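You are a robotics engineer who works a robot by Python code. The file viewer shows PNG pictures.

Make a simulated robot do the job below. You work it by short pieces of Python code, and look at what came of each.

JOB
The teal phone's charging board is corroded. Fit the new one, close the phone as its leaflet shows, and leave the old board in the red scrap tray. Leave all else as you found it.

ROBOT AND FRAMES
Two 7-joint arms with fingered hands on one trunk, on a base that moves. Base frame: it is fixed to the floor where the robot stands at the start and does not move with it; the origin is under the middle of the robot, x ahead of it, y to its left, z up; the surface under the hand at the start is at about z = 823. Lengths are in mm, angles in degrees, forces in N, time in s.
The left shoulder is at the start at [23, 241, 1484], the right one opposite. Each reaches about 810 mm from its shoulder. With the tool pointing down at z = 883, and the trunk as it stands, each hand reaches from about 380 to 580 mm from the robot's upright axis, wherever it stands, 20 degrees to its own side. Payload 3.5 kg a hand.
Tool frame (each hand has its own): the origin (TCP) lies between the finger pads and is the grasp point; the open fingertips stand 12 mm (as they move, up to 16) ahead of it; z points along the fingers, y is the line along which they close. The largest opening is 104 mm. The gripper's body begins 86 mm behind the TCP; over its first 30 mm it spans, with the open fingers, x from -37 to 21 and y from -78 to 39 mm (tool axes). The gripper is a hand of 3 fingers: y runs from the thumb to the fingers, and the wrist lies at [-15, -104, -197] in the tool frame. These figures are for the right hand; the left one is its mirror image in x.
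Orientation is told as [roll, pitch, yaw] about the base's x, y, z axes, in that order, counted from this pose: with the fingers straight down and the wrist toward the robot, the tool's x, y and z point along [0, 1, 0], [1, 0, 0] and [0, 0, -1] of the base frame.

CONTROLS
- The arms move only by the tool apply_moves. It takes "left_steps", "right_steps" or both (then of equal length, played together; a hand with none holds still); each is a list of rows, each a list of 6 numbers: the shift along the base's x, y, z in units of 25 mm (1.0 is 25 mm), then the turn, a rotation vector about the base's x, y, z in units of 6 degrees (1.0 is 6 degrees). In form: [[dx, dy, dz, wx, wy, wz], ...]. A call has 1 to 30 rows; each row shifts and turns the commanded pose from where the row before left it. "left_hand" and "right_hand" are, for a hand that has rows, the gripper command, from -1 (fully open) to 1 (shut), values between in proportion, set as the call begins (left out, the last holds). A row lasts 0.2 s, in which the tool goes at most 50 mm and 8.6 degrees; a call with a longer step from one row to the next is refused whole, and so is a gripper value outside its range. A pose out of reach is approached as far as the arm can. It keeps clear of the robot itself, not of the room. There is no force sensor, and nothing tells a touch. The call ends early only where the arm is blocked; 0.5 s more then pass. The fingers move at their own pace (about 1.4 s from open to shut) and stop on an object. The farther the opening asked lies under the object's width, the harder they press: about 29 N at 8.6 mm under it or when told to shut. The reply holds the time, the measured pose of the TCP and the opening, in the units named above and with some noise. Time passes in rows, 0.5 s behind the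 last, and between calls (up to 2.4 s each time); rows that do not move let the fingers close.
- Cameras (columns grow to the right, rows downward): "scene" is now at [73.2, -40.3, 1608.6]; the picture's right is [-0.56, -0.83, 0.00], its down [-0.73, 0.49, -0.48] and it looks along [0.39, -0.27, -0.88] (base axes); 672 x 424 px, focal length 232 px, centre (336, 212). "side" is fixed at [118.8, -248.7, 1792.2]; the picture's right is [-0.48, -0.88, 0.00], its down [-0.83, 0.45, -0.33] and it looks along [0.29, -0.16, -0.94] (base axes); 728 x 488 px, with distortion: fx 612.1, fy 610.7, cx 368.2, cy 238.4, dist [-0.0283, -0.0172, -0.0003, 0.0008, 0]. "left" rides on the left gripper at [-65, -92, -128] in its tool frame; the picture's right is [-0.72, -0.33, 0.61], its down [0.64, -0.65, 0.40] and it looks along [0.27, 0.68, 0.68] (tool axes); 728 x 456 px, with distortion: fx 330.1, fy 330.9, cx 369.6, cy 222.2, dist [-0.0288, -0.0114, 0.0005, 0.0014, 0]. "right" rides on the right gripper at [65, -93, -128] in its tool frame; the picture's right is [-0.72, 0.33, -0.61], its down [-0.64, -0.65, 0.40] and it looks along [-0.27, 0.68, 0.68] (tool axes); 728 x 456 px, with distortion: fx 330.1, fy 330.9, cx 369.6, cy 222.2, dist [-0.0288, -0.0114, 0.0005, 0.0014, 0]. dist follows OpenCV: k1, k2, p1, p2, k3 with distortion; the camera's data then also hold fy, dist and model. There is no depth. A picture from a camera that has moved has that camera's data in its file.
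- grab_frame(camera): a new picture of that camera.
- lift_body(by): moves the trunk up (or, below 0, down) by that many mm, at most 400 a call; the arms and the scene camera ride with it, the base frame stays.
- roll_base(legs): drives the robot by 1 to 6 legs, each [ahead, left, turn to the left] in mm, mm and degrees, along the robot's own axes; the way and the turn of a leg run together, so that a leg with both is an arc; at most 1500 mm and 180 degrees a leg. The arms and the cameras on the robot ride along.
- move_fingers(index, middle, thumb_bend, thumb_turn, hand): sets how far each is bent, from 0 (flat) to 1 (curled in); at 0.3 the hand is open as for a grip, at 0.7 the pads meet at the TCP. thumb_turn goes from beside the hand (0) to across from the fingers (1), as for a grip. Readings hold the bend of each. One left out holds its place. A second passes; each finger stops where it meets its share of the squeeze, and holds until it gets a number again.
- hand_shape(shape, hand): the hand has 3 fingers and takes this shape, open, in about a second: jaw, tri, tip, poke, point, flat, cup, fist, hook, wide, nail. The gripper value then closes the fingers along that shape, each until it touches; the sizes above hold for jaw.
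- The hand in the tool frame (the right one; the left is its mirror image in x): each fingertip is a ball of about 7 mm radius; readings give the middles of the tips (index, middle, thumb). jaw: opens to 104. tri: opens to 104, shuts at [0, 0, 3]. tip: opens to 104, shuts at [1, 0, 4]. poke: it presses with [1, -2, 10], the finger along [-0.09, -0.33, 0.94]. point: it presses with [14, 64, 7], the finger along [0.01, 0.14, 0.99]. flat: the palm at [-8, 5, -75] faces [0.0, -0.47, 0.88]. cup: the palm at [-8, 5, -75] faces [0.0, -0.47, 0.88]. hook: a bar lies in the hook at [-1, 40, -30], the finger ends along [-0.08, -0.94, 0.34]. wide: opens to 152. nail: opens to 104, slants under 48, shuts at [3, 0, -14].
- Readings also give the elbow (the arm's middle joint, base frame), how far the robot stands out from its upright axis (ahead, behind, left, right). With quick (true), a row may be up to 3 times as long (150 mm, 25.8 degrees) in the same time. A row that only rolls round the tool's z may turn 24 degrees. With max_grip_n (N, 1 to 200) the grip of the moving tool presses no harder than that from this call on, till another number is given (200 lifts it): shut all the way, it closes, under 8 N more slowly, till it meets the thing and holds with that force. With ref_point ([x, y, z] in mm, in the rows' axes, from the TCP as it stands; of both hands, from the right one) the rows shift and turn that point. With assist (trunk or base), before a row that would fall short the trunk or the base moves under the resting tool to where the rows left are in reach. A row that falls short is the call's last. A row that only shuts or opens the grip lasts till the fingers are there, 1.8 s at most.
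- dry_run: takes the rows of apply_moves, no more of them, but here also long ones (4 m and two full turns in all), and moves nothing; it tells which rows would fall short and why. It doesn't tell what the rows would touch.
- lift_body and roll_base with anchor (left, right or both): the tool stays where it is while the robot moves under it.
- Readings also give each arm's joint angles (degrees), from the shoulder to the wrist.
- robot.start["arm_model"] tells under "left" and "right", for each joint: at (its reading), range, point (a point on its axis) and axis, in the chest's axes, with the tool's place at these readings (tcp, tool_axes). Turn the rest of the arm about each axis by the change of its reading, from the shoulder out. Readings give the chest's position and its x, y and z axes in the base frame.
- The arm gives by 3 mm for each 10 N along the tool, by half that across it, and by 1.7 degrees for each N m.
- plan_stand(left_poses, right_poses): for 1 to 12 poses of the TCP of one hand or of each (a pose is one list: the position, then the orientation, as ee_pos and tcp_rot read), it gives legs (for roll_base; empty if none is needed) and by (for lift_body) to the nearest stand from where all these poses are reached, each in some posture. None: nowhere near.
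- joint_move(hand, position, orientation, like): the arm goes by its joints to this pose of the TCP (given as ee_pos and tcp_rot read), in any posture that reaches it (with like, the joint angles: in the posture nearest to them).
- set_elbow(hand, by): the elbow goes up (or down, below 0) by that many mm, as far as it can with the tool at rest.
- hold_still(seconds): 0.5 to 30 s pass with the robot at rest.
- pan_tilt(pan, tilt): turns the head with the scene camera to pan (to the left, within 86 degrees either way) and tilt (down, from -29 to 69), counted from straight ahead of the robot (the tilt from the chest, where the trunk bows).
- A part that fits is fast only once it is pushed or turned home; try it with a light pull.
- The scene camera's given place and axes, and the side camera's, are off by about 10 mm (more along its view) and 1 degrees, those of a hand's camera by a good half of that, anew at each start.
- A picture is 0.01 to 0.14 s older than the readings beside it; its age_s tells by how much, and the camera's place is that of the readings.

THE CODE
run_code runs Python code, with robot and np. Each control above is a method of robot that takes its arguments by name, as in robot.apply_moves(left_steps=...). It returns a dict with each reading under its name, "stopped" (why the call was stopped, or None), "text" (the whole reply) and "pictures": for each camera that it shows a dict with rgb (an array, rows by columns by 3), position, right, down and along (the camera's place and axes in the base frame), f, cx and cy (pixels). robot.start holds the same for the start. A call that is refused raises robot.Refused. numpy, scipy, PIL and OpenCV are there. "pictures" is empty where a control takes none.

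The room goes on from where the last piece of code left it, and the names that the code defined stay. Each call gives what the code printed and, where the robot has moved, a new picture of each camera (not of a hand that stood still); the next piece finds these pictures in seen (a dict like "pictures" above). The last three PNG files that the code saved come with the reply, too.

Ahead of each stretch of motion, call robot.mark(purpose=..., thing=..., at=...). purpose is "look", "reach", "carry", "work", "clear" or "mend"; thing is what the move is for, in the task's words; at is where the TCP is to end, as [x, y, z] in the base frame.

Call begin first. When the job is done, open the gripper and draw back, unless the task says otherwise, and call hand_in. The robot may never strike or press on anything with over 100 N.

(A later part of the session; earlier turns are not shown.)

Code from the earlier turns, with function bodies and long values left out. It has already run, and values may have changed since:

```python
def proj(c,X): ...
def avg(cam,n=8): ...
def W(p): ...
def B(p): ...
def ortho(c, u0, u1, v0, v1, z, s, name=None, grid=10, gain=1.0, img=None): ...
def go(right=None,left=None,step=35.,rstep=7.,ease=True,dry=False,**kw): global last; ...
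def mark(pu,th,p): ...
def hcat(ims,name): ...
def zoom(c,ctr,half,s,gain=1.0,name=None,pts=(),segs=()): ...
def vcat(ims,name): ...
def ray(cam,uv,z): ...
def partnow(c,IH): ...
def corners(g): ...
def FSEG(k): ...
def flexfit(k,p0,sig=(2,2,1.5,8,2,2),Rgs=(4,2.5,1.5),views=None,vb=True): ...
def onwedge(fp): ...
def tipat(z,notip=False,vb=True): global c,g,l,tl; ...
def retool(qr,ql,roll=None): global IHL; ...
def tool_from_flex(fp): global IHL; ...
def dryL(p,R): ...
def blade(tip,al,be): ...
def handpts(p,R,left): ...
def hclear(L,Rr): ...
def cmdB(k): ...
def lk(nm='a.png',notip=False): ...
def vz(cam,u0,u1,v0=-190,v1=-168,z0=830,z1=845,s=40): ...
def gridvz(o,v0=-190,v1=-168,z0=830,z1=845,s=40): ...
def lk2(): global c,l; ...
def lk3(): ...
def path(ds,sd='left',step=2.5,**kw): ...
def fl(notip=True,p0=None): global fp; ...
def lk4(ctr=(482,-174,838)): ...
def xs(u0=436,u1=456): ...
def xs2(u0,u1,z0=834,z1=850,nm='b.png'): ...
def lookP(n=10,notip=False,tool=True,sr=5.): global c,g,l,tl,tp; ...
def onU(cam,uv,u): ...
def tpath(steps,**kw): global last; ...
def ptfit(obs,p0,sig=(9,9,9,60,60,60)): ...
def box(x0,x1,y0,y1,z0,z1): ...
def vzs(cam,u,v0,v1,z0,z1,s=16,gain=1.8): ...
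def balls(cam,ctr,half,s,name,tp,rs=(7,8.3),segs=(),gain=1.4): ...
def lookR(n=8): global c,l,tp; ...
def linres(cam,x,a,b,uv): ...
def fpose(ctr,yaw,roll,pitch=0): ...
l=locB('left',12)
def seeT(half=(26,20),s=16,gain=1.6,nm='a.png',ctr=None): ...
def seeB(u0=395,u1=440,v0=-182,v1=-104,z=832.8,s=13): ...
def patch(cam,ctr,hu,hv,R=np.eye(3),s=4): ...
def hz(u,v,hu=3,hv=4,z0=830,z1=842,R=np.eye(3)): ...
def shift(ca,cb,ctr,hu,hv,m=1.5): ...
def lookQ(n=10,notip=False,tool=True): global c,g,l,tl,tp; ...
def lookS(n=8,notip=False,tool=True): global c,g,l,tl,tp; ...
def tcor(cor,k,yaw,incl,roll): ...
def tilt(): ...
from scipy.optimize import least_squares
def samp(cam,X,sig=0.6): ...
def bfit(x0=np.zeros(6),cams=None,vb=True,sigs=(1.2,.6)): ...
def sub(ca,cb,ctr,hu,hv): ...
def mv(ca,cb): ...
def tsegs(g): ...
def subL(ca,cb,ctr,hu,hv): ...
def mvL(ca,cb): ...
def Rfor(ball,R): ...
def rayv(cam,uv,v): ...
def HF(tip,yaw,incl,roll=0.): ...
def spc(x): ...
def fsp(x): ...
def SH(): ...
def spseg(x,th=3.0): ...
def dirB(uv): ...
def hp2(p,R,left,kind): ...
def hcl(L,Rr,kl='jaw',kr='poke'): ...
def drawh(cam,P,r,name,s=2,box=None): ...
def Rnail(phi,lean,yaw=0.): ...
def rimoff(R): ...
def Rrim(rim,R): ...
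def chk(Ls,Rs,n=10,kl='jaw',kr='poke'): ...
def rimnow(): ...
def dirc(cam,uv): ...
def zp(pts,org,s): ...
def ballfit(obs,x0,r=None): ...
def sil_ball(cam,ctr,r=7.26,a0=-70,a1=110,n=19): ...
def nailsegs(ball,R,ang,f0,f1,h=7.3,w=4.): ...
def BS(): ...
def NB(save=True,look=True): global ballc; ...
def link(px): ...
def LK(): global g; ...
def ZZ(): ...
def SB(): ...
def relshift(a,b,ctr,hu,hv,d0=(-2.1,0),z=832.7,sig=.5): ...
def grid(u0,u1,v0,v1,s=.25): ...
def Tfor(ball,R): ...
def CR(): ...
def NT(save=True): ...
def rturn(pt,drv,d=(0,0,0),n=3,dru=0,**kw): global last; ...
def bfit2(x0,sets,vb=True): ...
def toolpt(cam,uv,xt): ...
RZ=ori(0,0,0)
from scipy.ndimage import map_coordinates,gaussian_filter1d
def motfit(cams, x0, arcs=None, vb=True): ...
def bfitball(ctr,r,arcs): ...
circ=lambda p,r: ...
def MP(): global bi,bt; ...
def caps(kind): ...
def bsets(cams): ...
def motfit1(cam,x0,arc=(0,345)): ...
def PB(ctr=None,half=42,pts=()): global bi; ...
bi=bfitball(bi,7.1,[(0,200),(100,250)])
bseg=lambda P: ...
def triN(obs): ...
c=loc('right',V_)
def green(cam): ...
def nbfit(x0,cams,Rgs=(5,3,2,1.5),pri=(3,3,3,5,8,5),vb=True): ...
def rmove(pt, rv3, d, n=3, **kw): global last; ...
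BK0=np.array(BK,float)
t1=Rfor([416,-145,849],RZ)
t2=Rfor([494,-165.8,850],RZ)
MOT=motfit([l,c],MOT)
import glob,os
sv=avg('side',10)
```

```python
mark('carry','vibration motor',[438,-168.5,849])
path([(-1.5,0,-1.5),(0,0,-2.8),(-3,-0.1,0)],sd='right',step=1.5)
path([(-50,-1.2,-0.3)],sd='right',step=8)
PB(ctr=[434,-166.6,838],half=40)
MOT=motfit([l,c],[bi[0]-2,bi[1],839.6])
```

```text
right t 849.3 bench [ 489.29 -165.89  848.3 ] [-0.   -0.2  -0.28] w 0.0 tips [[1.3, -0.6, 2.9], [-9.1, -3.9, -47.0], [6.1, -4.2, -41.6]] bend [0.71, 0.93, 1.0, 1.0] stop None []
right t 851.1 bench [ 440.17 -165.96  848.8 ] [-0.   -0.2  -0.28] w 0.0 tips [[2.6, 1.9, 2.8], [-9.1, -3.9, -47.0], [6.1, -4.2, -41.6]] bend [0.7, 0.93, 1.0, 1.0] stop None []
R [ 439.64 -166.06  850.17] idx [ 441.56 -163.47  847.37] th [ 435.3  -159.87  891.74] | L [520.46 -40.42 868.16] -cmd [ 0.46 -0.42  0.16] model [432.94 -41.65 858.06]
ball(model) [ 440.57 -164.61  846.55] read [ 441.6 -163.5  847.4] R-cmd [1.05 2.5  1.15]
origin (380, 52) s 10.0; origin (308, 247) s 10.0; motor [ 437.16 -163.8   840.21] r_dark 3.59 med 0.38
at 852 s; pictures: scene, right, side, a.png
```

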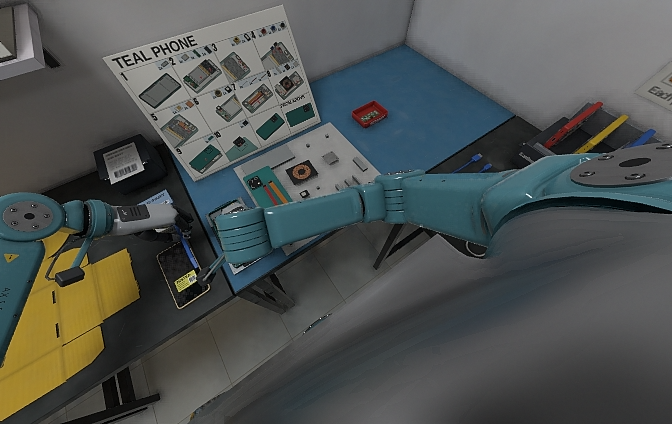

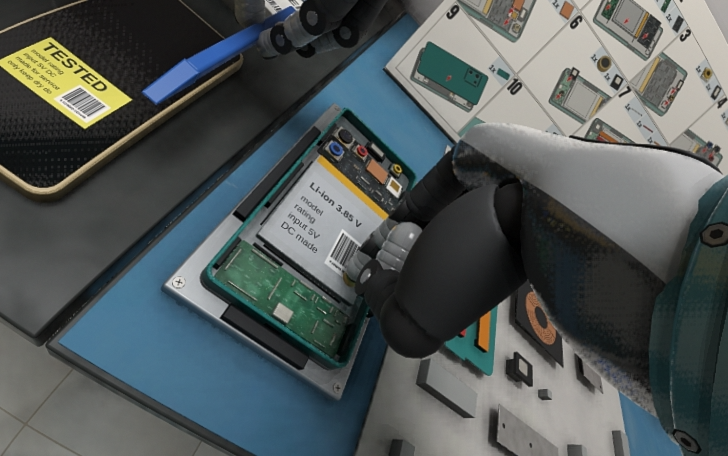

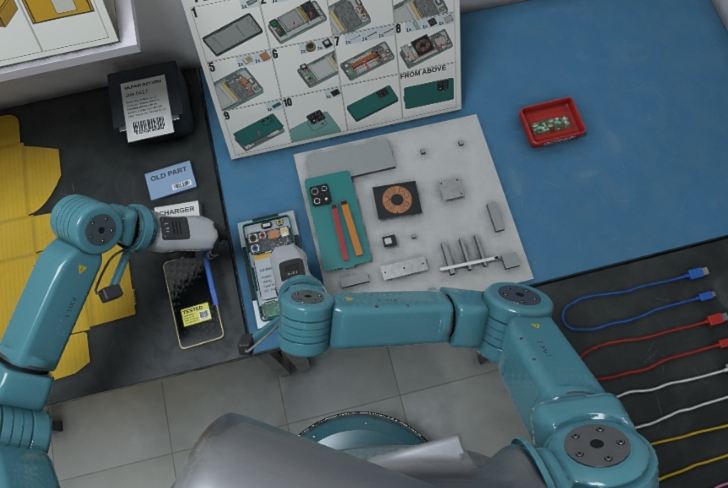

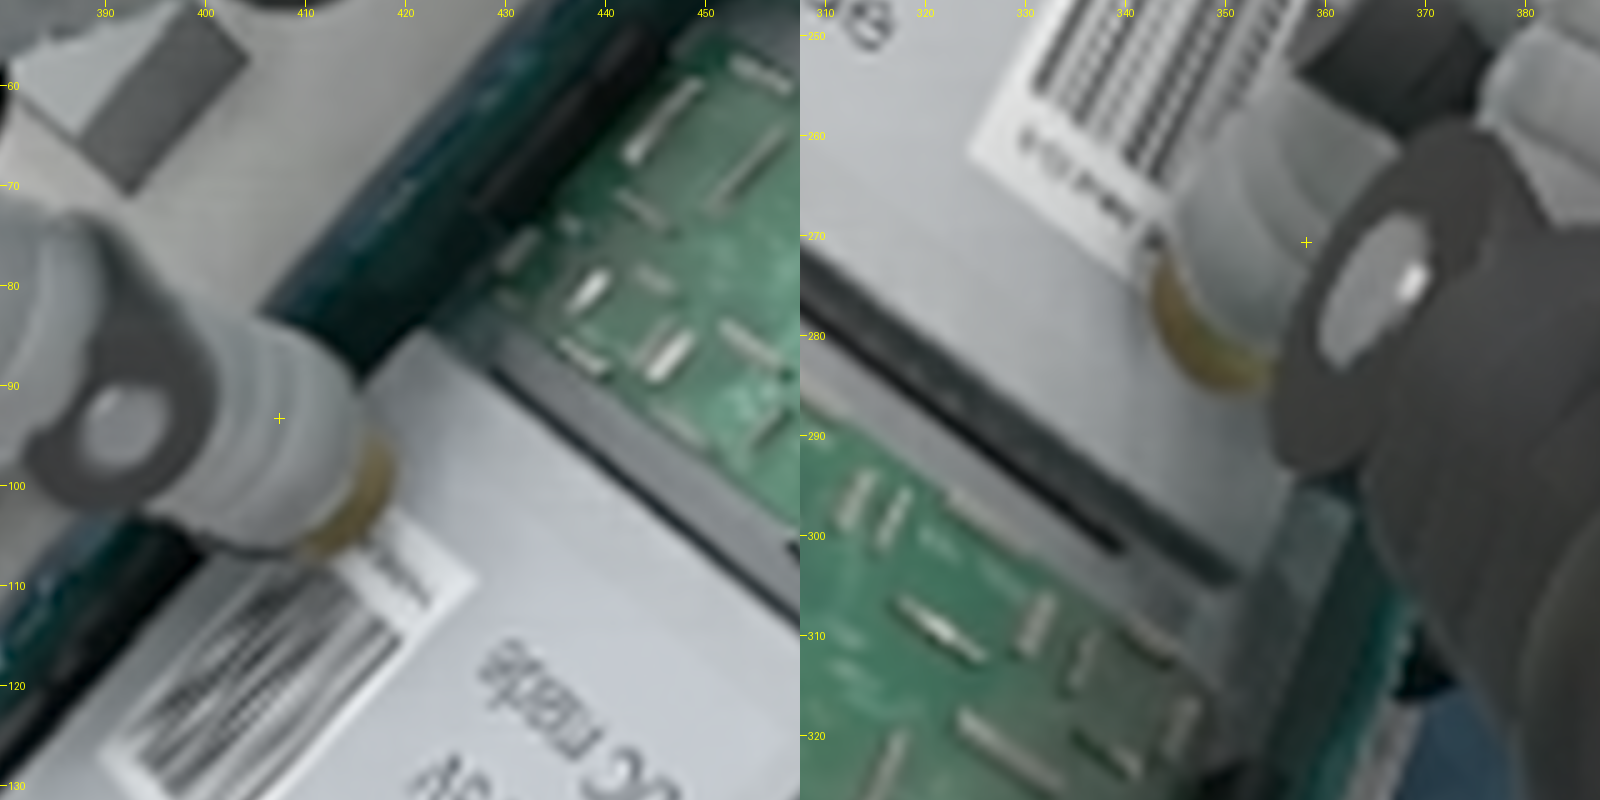

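```python
cB0,lB0=c,l
mark('work','new charging board',Rfor([411,-143.5,840.6],RZ)[0])
p0,_=cmdB('right')
go(right=[(p0+[1,0,5],RZ),Rfor([418,-145,848],RZ),Rfor([413.2,-144.3,841.3],RZ)],step=10)
PB(ctr=[410,-143,835],half=45)
```

```text
right t 853.2 bench [ 412.89 -144.93  844.9 ] [-0.   -0.2  -0.28] w 0.0 tips [[2.9, 0.9, 3.5], [-9.1, -3.9, -47.0], [6.1, -4.2, -41.6]] bend [0.71, 0.93, 1.0, 1.0] stop None []
R [ 412.43 -145.18  846.26] idx [ 413.36 -142.29  842.77] th [ 408.09 -139.02  887.84] | L [520.66 -40.77 867.92] -cmd [ 0.66 -0.77 -0.08] model [433.14 -42.   857.86]
ball(model) [ 413.36 -143.73  842.65] read [ 413.4 -142.3  842.8] R-cmd [0.14 0.58 1.34]
origin (419, 35) s 8.88888888888889; origin (302, 234) s 8.88888888888889;
at 853 s; pictures: scene, right, side, a.png
```

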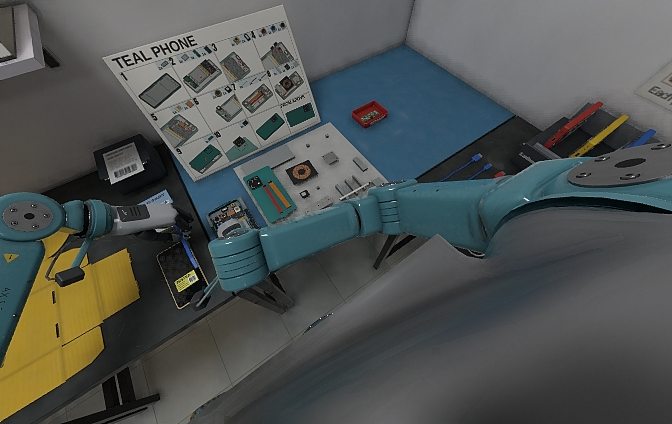

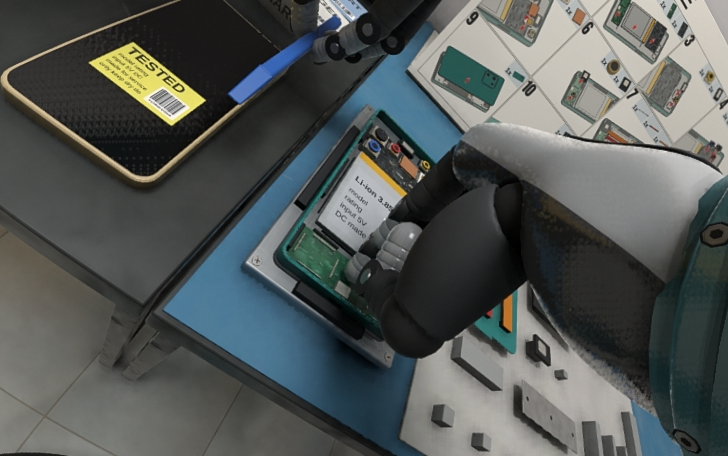

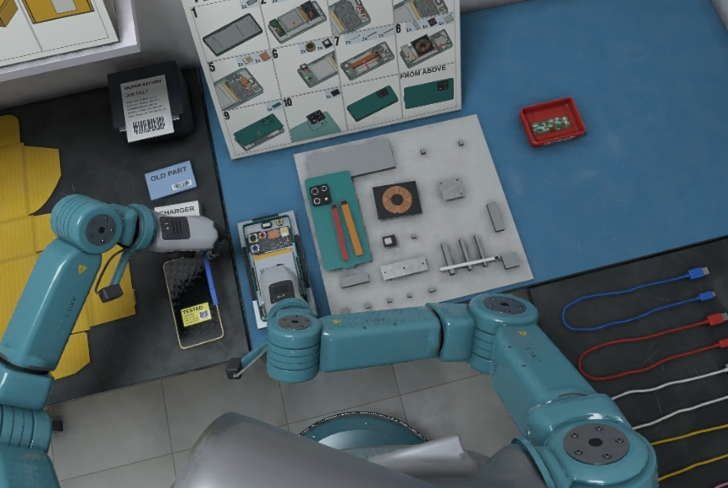

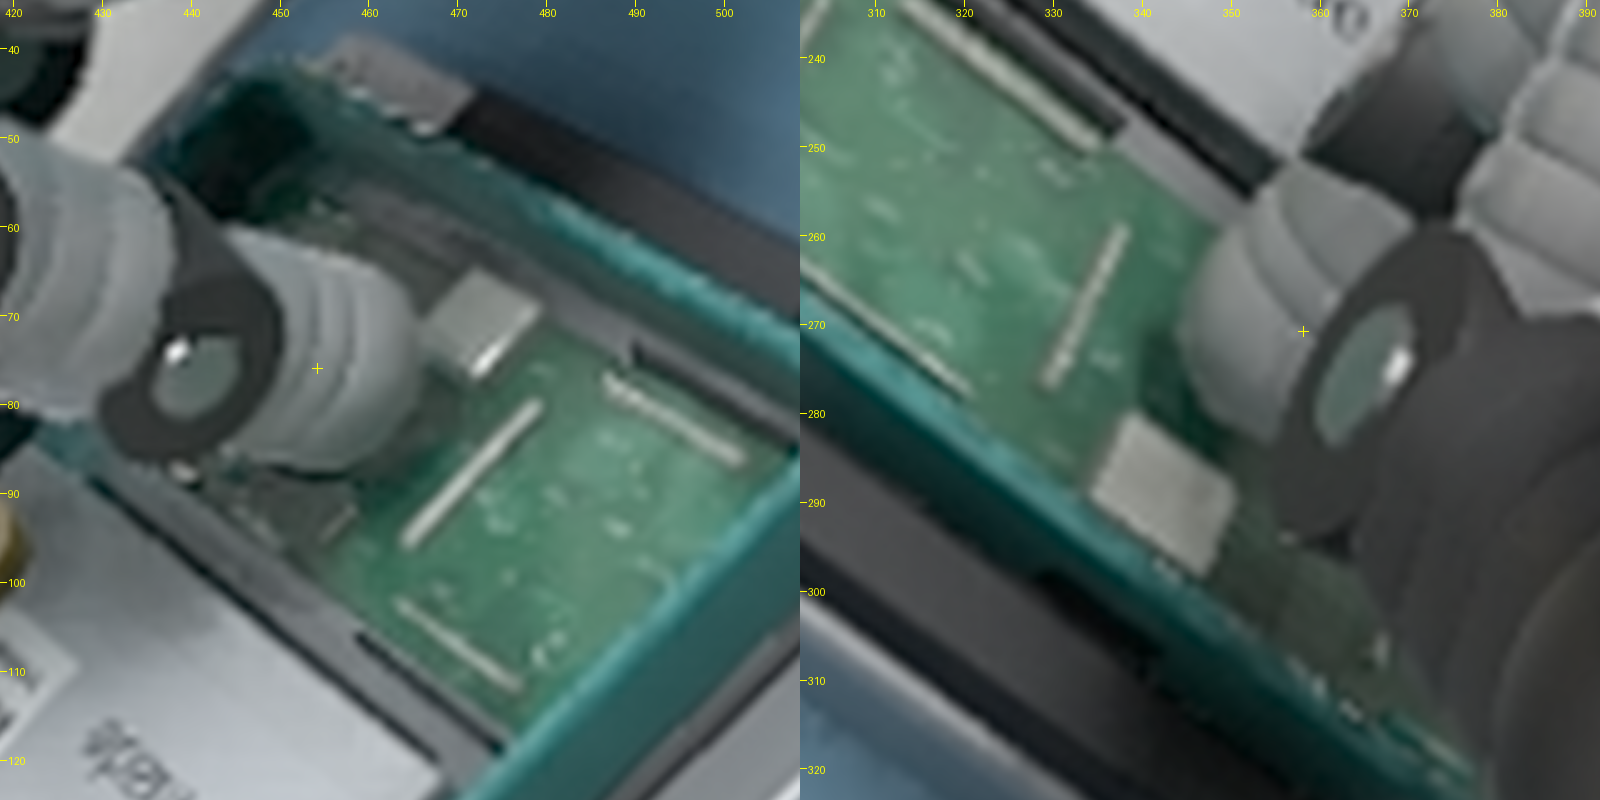

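```python
lA,cA=l,c
path([(-1,0,-1.9),(-3,0,0)],sd='right',step=1.2)
PB(ctr=[410,-143,835],half=45)
def bpose(cam):
    return ortho(cam,394,432,-184,-102,833.9,10,gain=1.6,grid=5)
vcat([bpose(lA),bpose(l)],'b.png')
```

```text
right t 854.6 bench [ 407.56 -142.    844.2 ] [-0.1  -0.4  -0.28] w 0.0 tips [[1.9, -0.5, 3.0], [-9.1, -3.9, -47.0], [6.1, -4.2, -41.6]] bend [0.71, 0.93, 1.0, 1.0] stop None []
R [ 408.89 -144.12  843.66] idx [ 408.42 -142.22  840.66] th [ 404.55 -137.92  885.24] | L [520.79 -40.71 867.85] -cmd [ 0.79 -0.71 -0.15] model [433.27 -41.93 857.81]
ball(model) [ 409.83 -142.67  840.05] read [ 408.4 -142.2  840.7] R-cmd [0.6  1.64 0.64]
origin (420, 35) s 8.88888888888889; origin (308, 229) s 8.88888888888889;
at 855 s; pictures: scene, right, side, a.png, b.png
```

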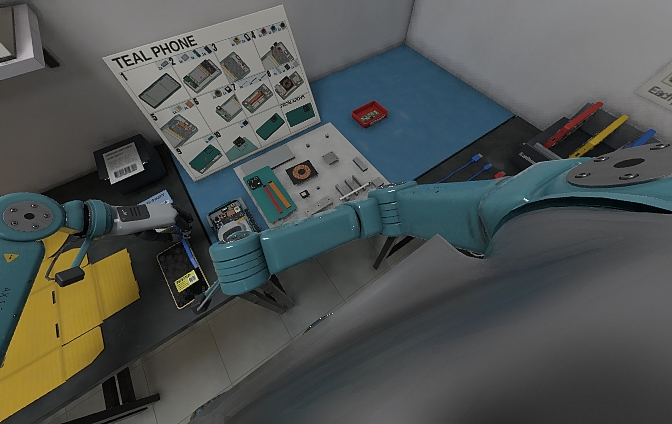

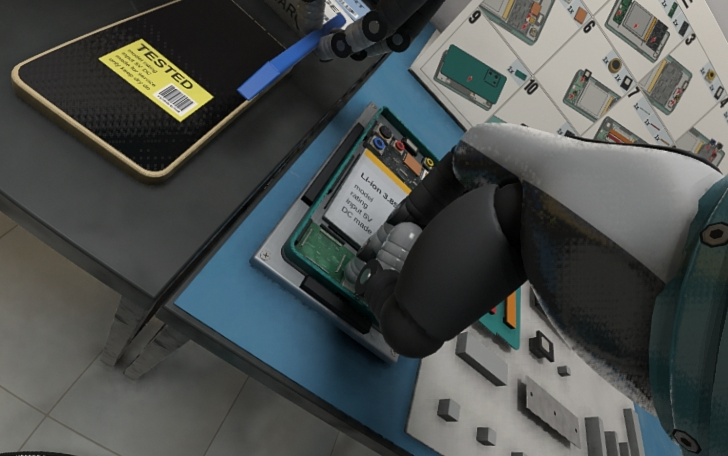

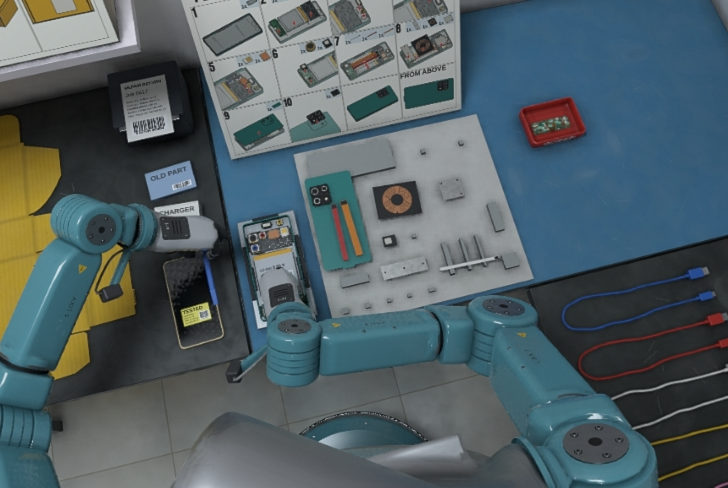

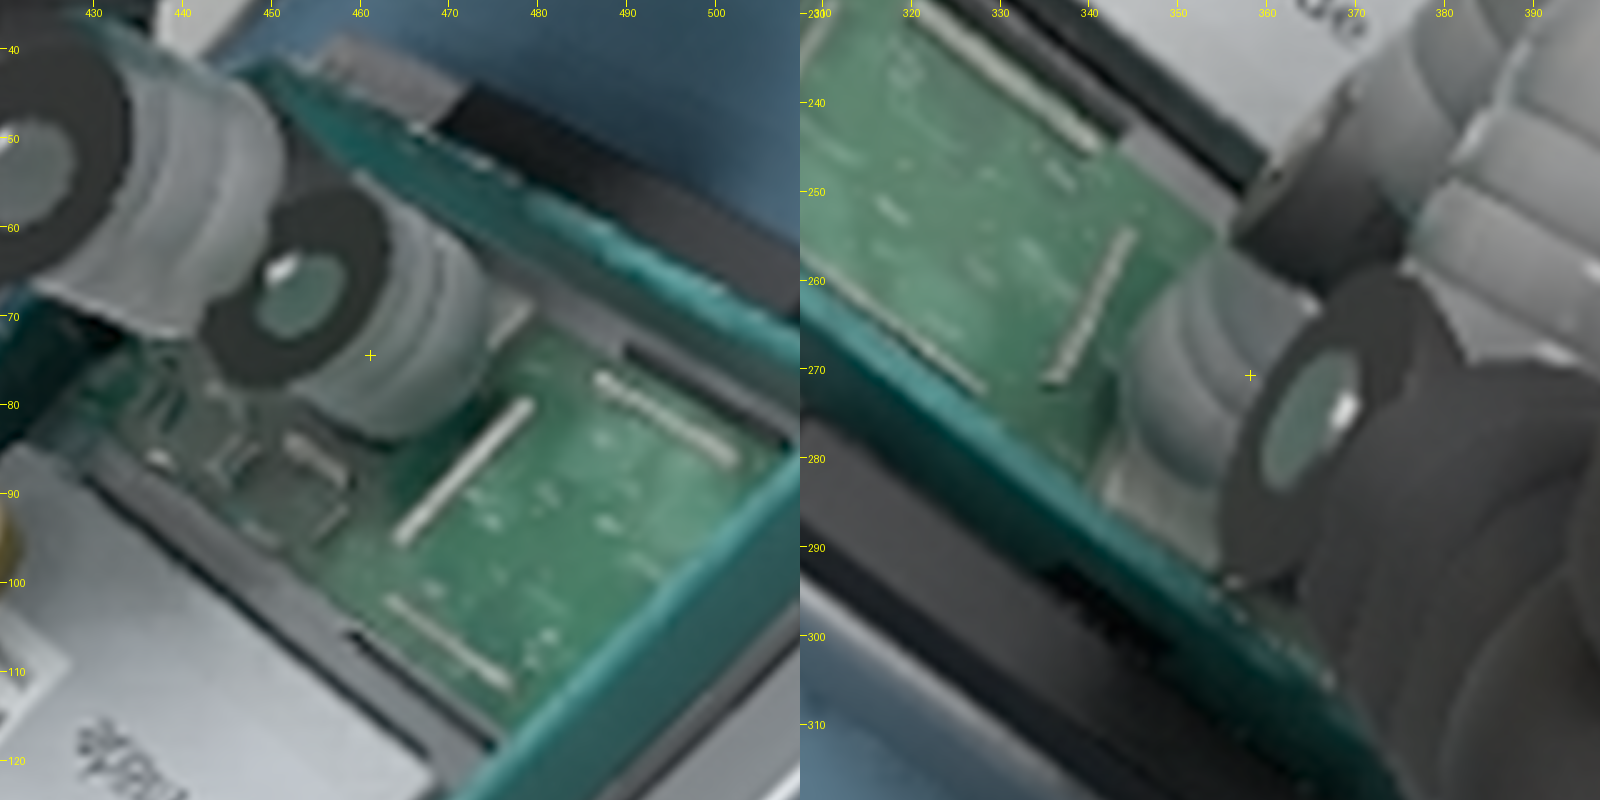

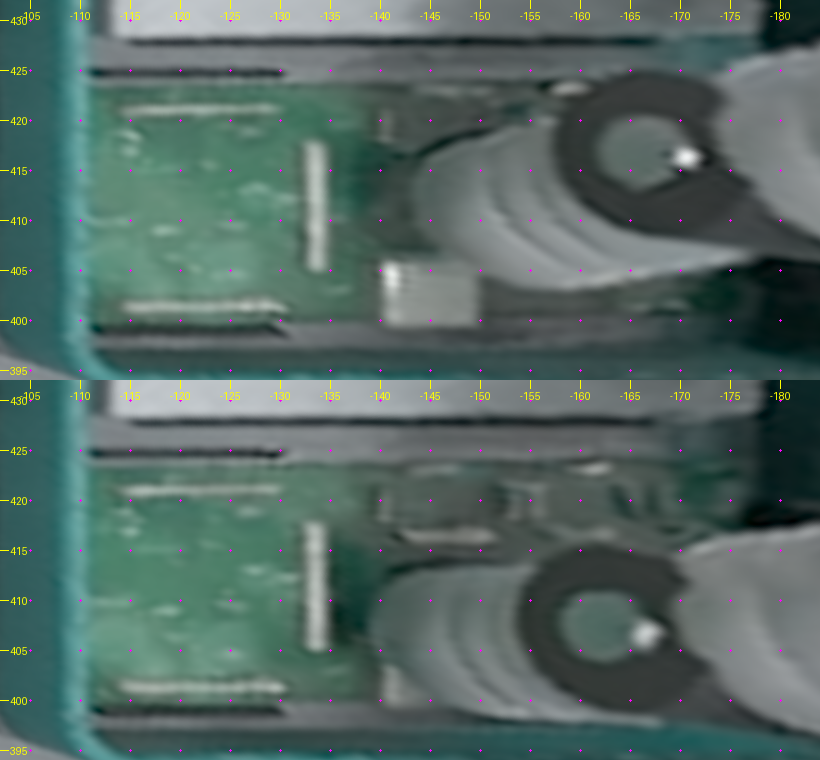

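```python
path([(3.2,0,0),(0,0,-5.0)],sd='right',step=1.7)
lookS(tool=False); print('press lag',(c['tcp']-cmdB('right')[0]).round(2)); lP1=l
vcat([bpose(lA),bpose(l)],'b.png')
# motor outline fit from its lower outer edge
def motbase(cams,x0,zb=835.8,vb=True):
    x=np.array(x0[:2],float)
    for it in range(4):
        ob=[]
        for cam in cams:
            im=cam.get('fl',cam['rgb']).astype(np.float32); Y=(im[...,0]-im[...,2])/(im.sum(-1)/3+10); d=B(cam['position'])[:2]-x; a0=np.arctan2(d[1],d[0])
            for a in a0+np.radians(np.linspace(-65,65,14)):
                rs=np.linspace(2.0,8.,61); U=proj(cam,W(np.r_[x,zb]+np.outer(rs,[np.cos(a),np.sin(a),0])))
                V=map_coordinates(Y,[U[:,1],U[:,0]],order=1); G=-gaussian_filter1d(V,3,order=1); i=G.argmax()
                if V[max(i-8,0)]>.3 and V[min(i+10,60)]<.2: ob.append(ray(cam,U[i],zb)[:2])
        ob=np.array(ob); s=least_squares(lambda p:np.linalg.norm(ob-p,axis=1)-5.,x,loss='soft_l1',f_scale=.2); x=s.x
    if vb: print('motor base',x.round(2),len(ob),np.median(abs(s.fun)).round(2))
    return x
for cams in([lB0],[cB0],[lA],[l],[c]):
    try: motbase(cams,[441,-164.5])
    except Exception as e: print('x')
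hcat([ortho(l,425,455,-180,-150,839.2,16,gain=1.5,grid=5),ortho(c,425,455,-180,-150,839.2,16,gain=1.5,grid=5)],'a.png')
```

```text
right t 856.0 bench [ 414.08 -143.17  842.4 ] [ 0.2  -0.4  -0.28] w 0.0 tips [[3.2, -3.0, 2.1], [-9.1, -3.9, -47.0], [6.1, -4.2, -41.6]] bend [0.72, 0.93, 1.0, 1.0] stop None []
R [ 413.27 -144.07  842.33] idx [ 410.31 -140.85  840.22] th [ 408.83 -138.07  883.92] | L [520.27 -40.91 868.14] -cmd [ 0.27 -0.91  0.14] model [432.76 -42.14 858.05]
press lag [1.78 1.69 4.31]
motor base [ 441.56 -168.11] 13 0.2
motor base [ 441.8  -166.53] 12 0.09
motor base [ 439.11 -168.17] 14 0.08
motor base [ 438.87 -167.79] 14 0.35
x
at 856 s; pictures: scene, right, side, b.png, a.png
```

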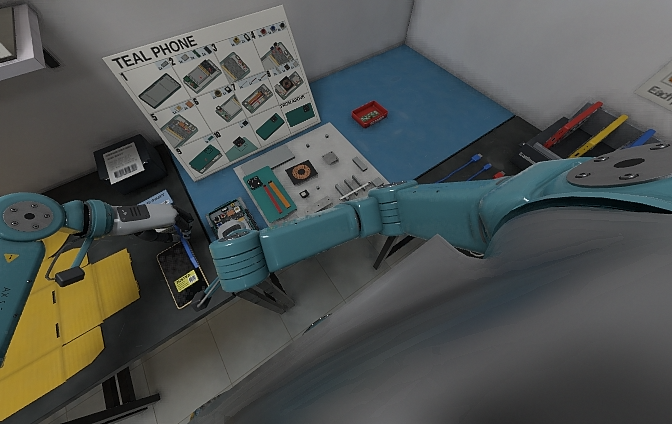

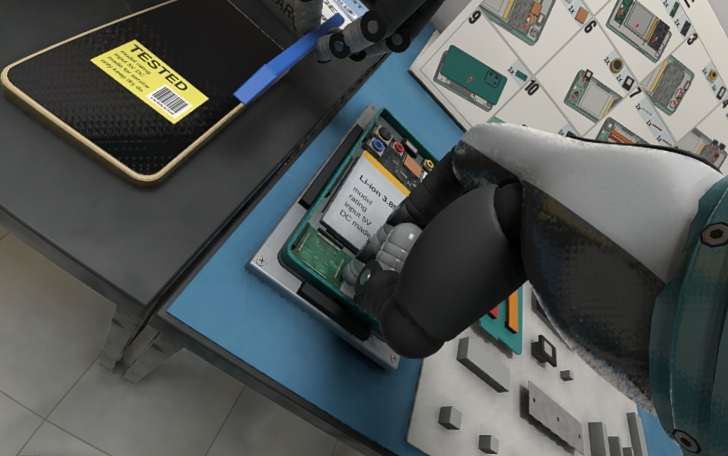

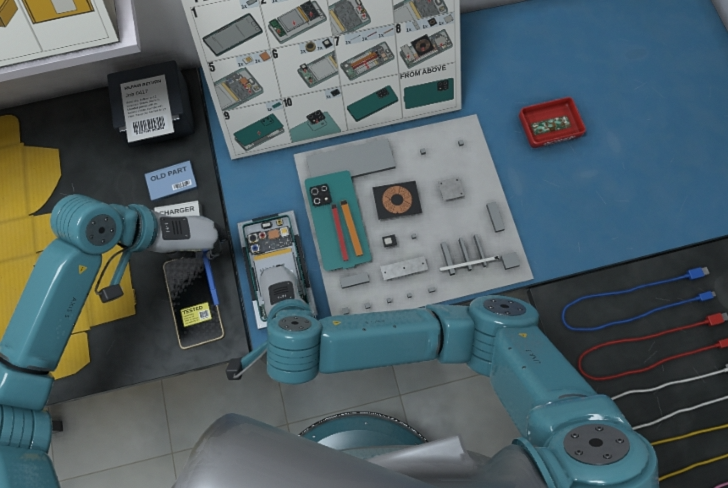

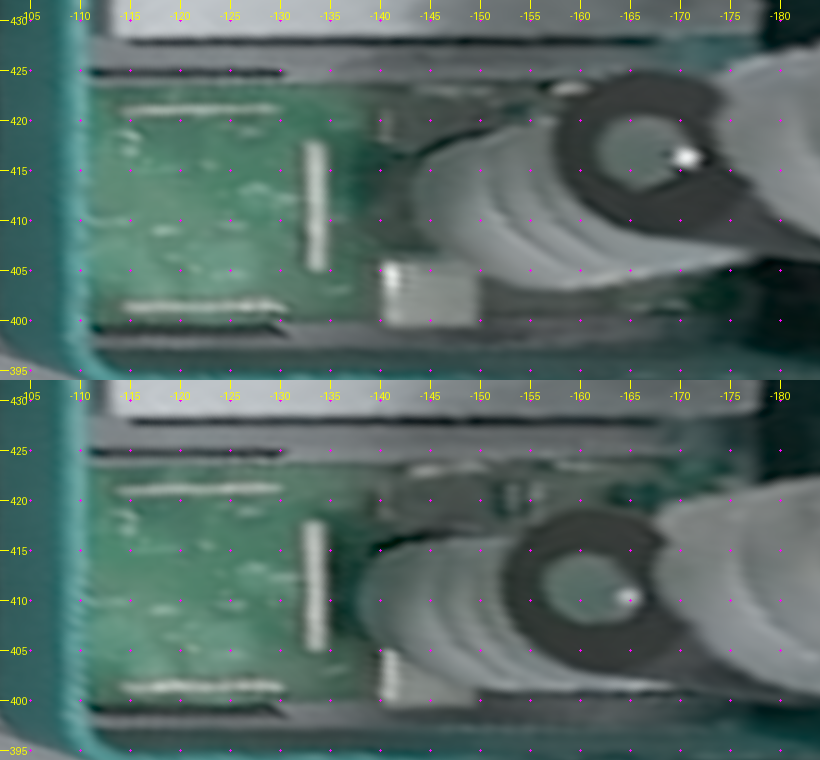

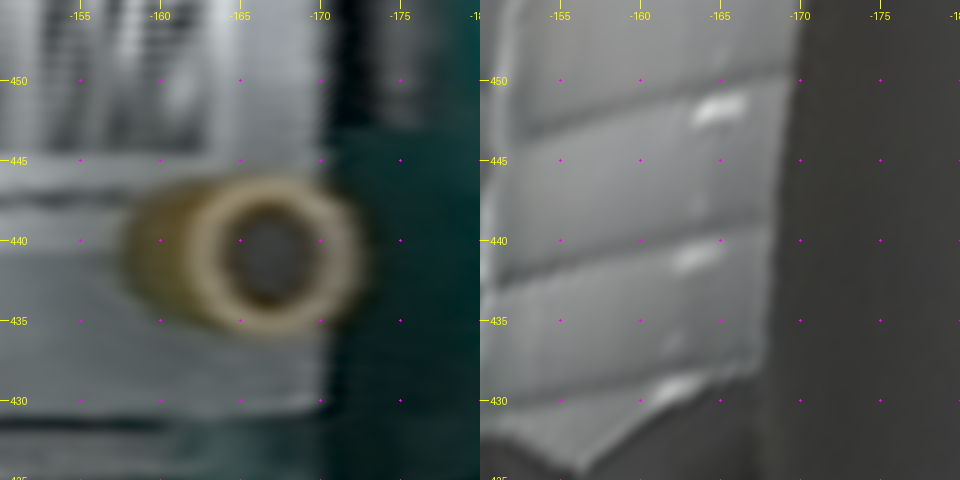

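```python
MOT=np.array([439.1,-166.9,839.2])
t=Rfor([441.3,-167.3,848.5],RZ)
mark('reach','vibration motor',t[0])
go(right=[Rfor([416,-146,848],RZ),Rfor([436,-163,851],RZ),t],step=10)
PB(ctr=[436,-166.6,838],half=36)
motbase([l],MOT);motbase([c],MOT)
```

```text
right t 857.5 bench [ 441.11 -165.6   852.2 ] [-0.   -0.1  -0.28] w 0.0 tips [[2.7, 0.2, 3.2], [-9.1, -3.9, -47.0], [6.1, -4.2, -41.6]] bend [0.71, 0.93, 1.0, 1.0] stop None []
R [ 441.29 -166.29  852.81] idx [ 441.51 -163.59  849.61] th [ 437.04 -160.13  894.4 ] | L [520.5  -40.74 867.8 ] -cmd [ 0.5  -0.74 -0.2 ] model [432.98 -41.95 857.74]
ball(model) [ 442.21 -164.83  849.19] read [ 441.5 -163.6  849.6] R-cmd [0.9  2.47 0.69]
origin (382, 58) s 11.11111111111111; origin (309, 252) s 11.11111111111111; motor base [ 438.85 -167.91] 14 0.12
motor base [ 439.48 -166.89] 14 0.03
at 858 s; pictures: scene, right, side, a.png
```

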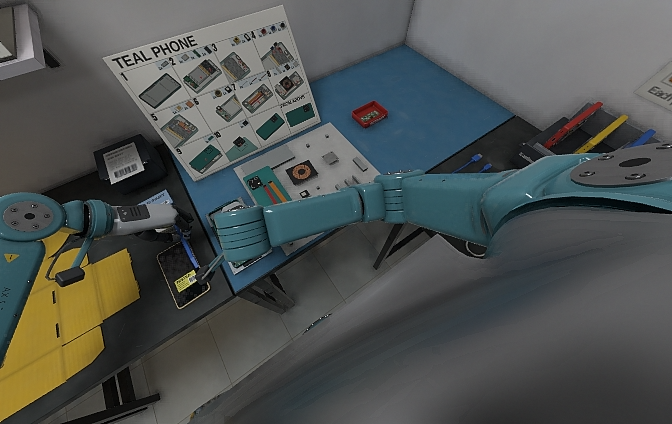

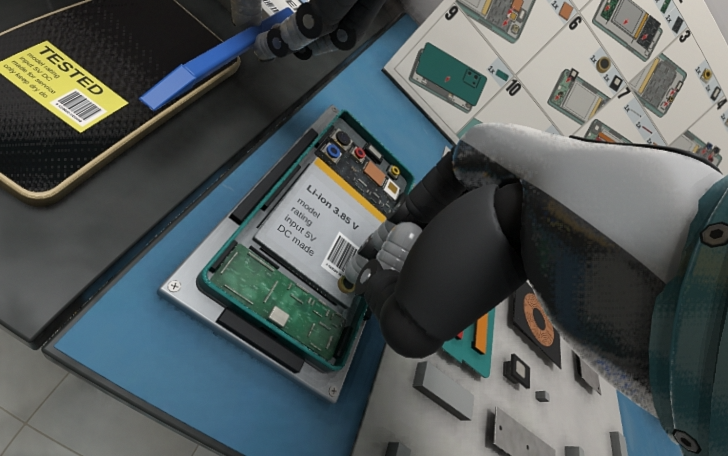

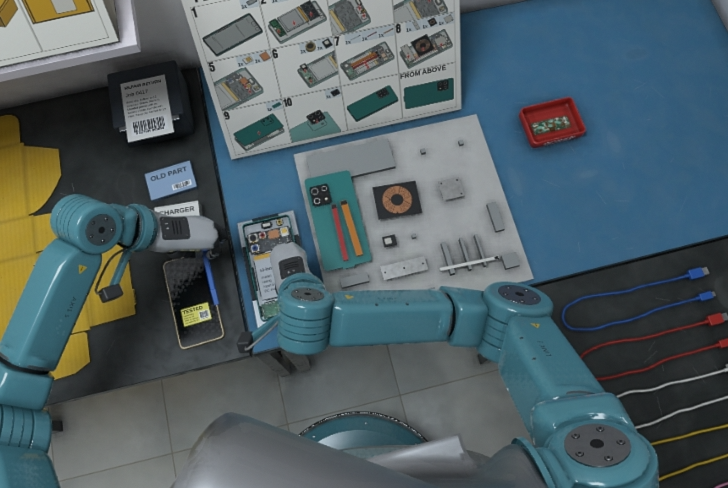

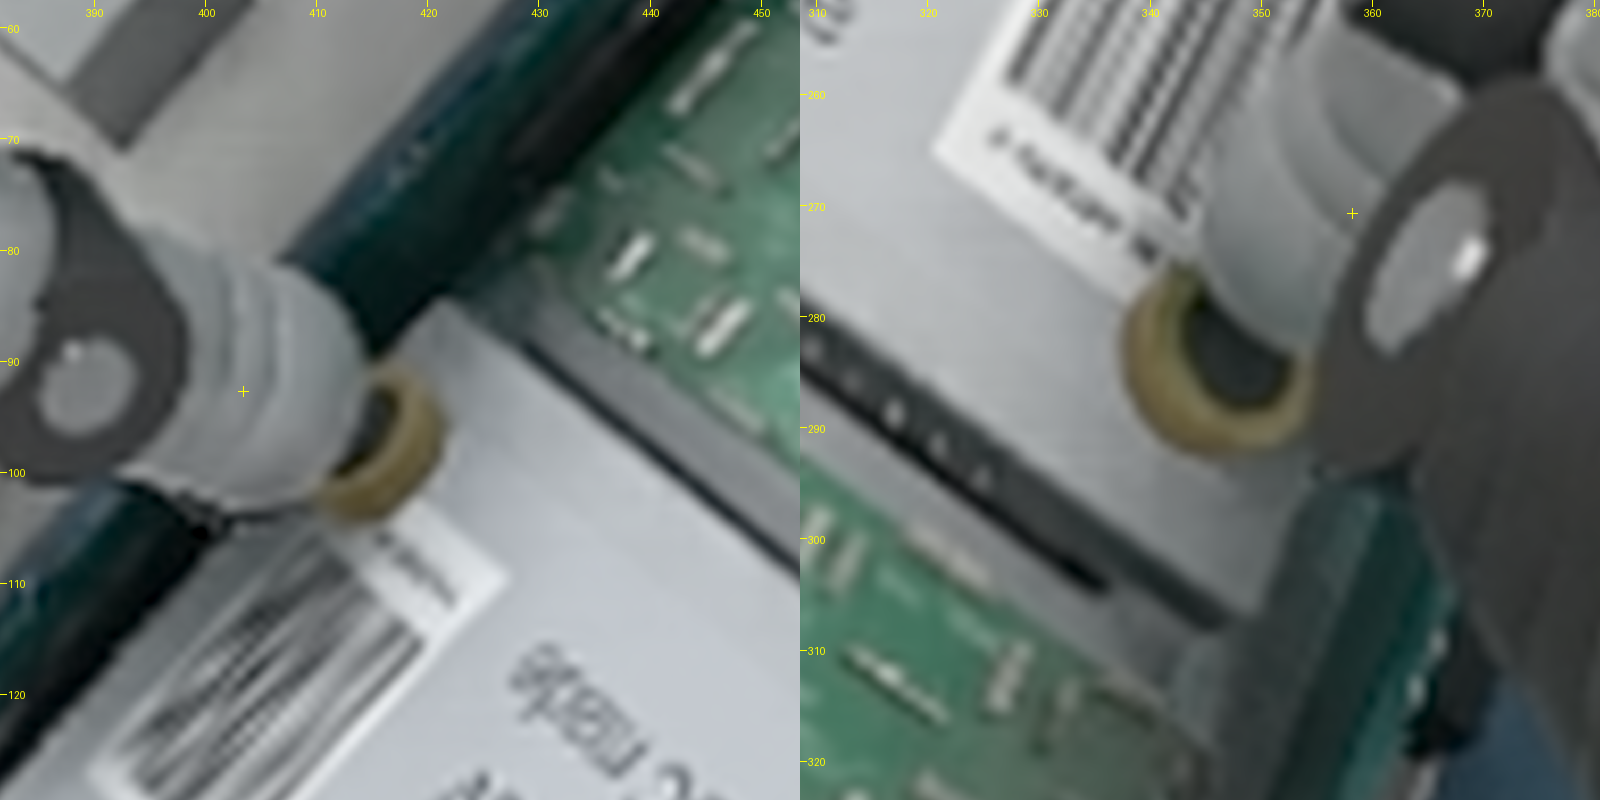

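```python
mark('carry','vibration motor',[430,-171,848])
path([(-0.3,-2.4,-1.2),(0,0,-3.2),(-10,0,0)],sd='right',step=2.0)
PB(ctr=[428,-166.6,838],half=36)
motbase([l],[431,-167]);motbase([c],[431,-167])
```

```text
right t 859.4 bench [ 431.29 -168.72  847.3 ] [ 0.1  -0.2  -0.08] w 0.0 tips [[2.7, 0.2, 3.2], [-9.1, -3.9, -47.0], [6.1, -4.2, -41.6]] bend [0.71, 0.93, 1.0, 1.0] stop None []
R [ 430.62 -169.6   848.57] idx [ 430.85 -166.9   845.38] th [ 426.25 -163.52  890.16] | L [520.48 -40.75 867.78] -cmd [ 0.48 -0.75 -0.22] model [432.95 -41.97 857.71]
ball(model) [ 431.56 -168.14  844.96] read [ 430.9 -166.9  845.4] R-cmd [0.53 1.56 0.85]
origin (390, 50) s 11.11111111111111; origin (310, 242) s 11.11111111111111; motor base [ 428.78 -169.04] 12 0.21
motor base [ 429.76 -168.25] 8 0.1
at 859 s; pictures: scene, right, side, a.png
```

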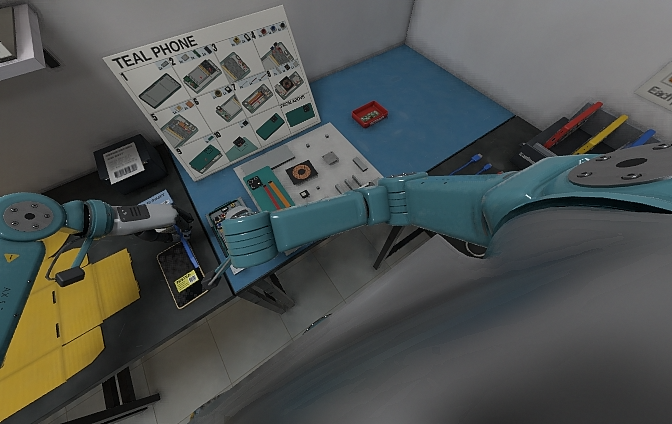

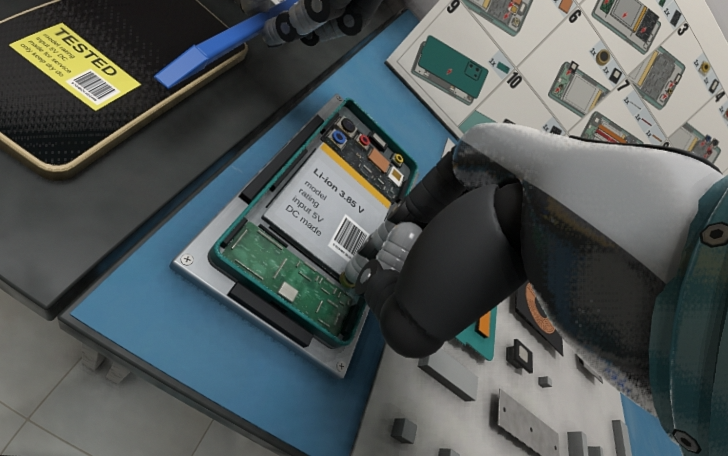

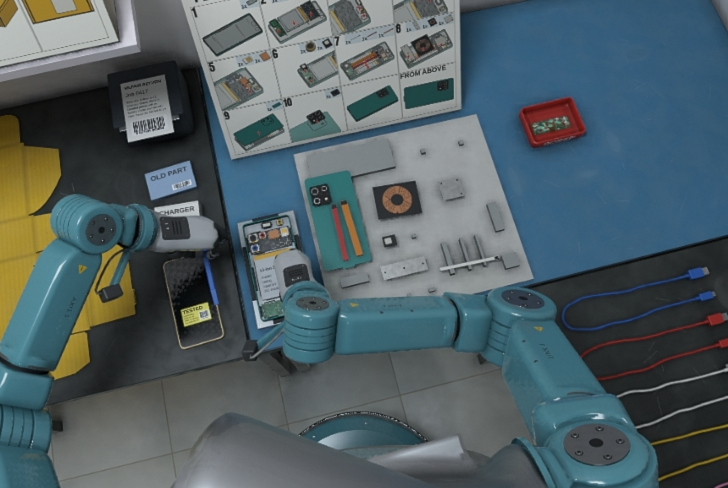

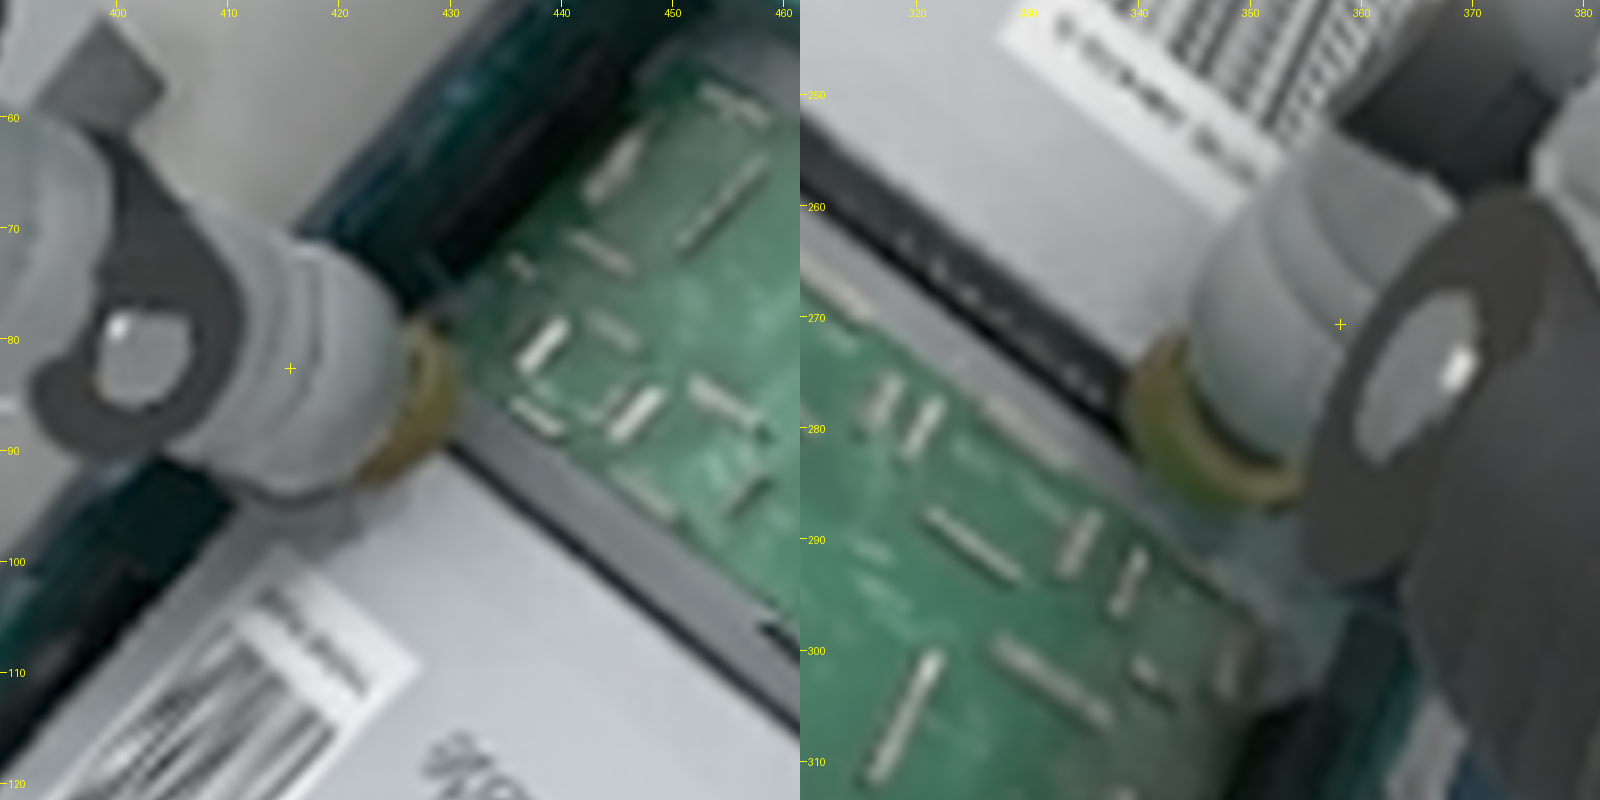

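```python
path([(-3,1.3,-0.2),(-3.5,0.3,-0.9)],sd='right',step=1.6)
PB(ctr=[422,-166.6,837],half=36)
```

```text
right t 860.9 bench [ 425.78 -167.07  847.  ] [-0.   -0.1  -0.28] w 0.0 tips [[2.2, -0.4, 2.4], [-9.1, -3.9, -47.0], [6.1, -4.2, -41.6]] bend [0.72, 0.93, 1.0, 1.0] stop None []
R [ 424.36 -168.    847.56] idx [ 423.98 -165.8   845.16] th [ 420.14 -161.82  889.14] | L [520.42 -40.82 867.67] -cmd [ 0.42 -0.82 -0.33] model [432.9  -42.05 857.59]
ball(model) [ 425.29 -166.55  843.94] read [ 424.  -165.8  845.2] R-cmd [0.77 1.56 0.94]
origin (396, 44) s 11.11111111111111; origin (313, 243) s 11.11111111111111;
at 861 s; pictures: scene, right, side, a.png
```

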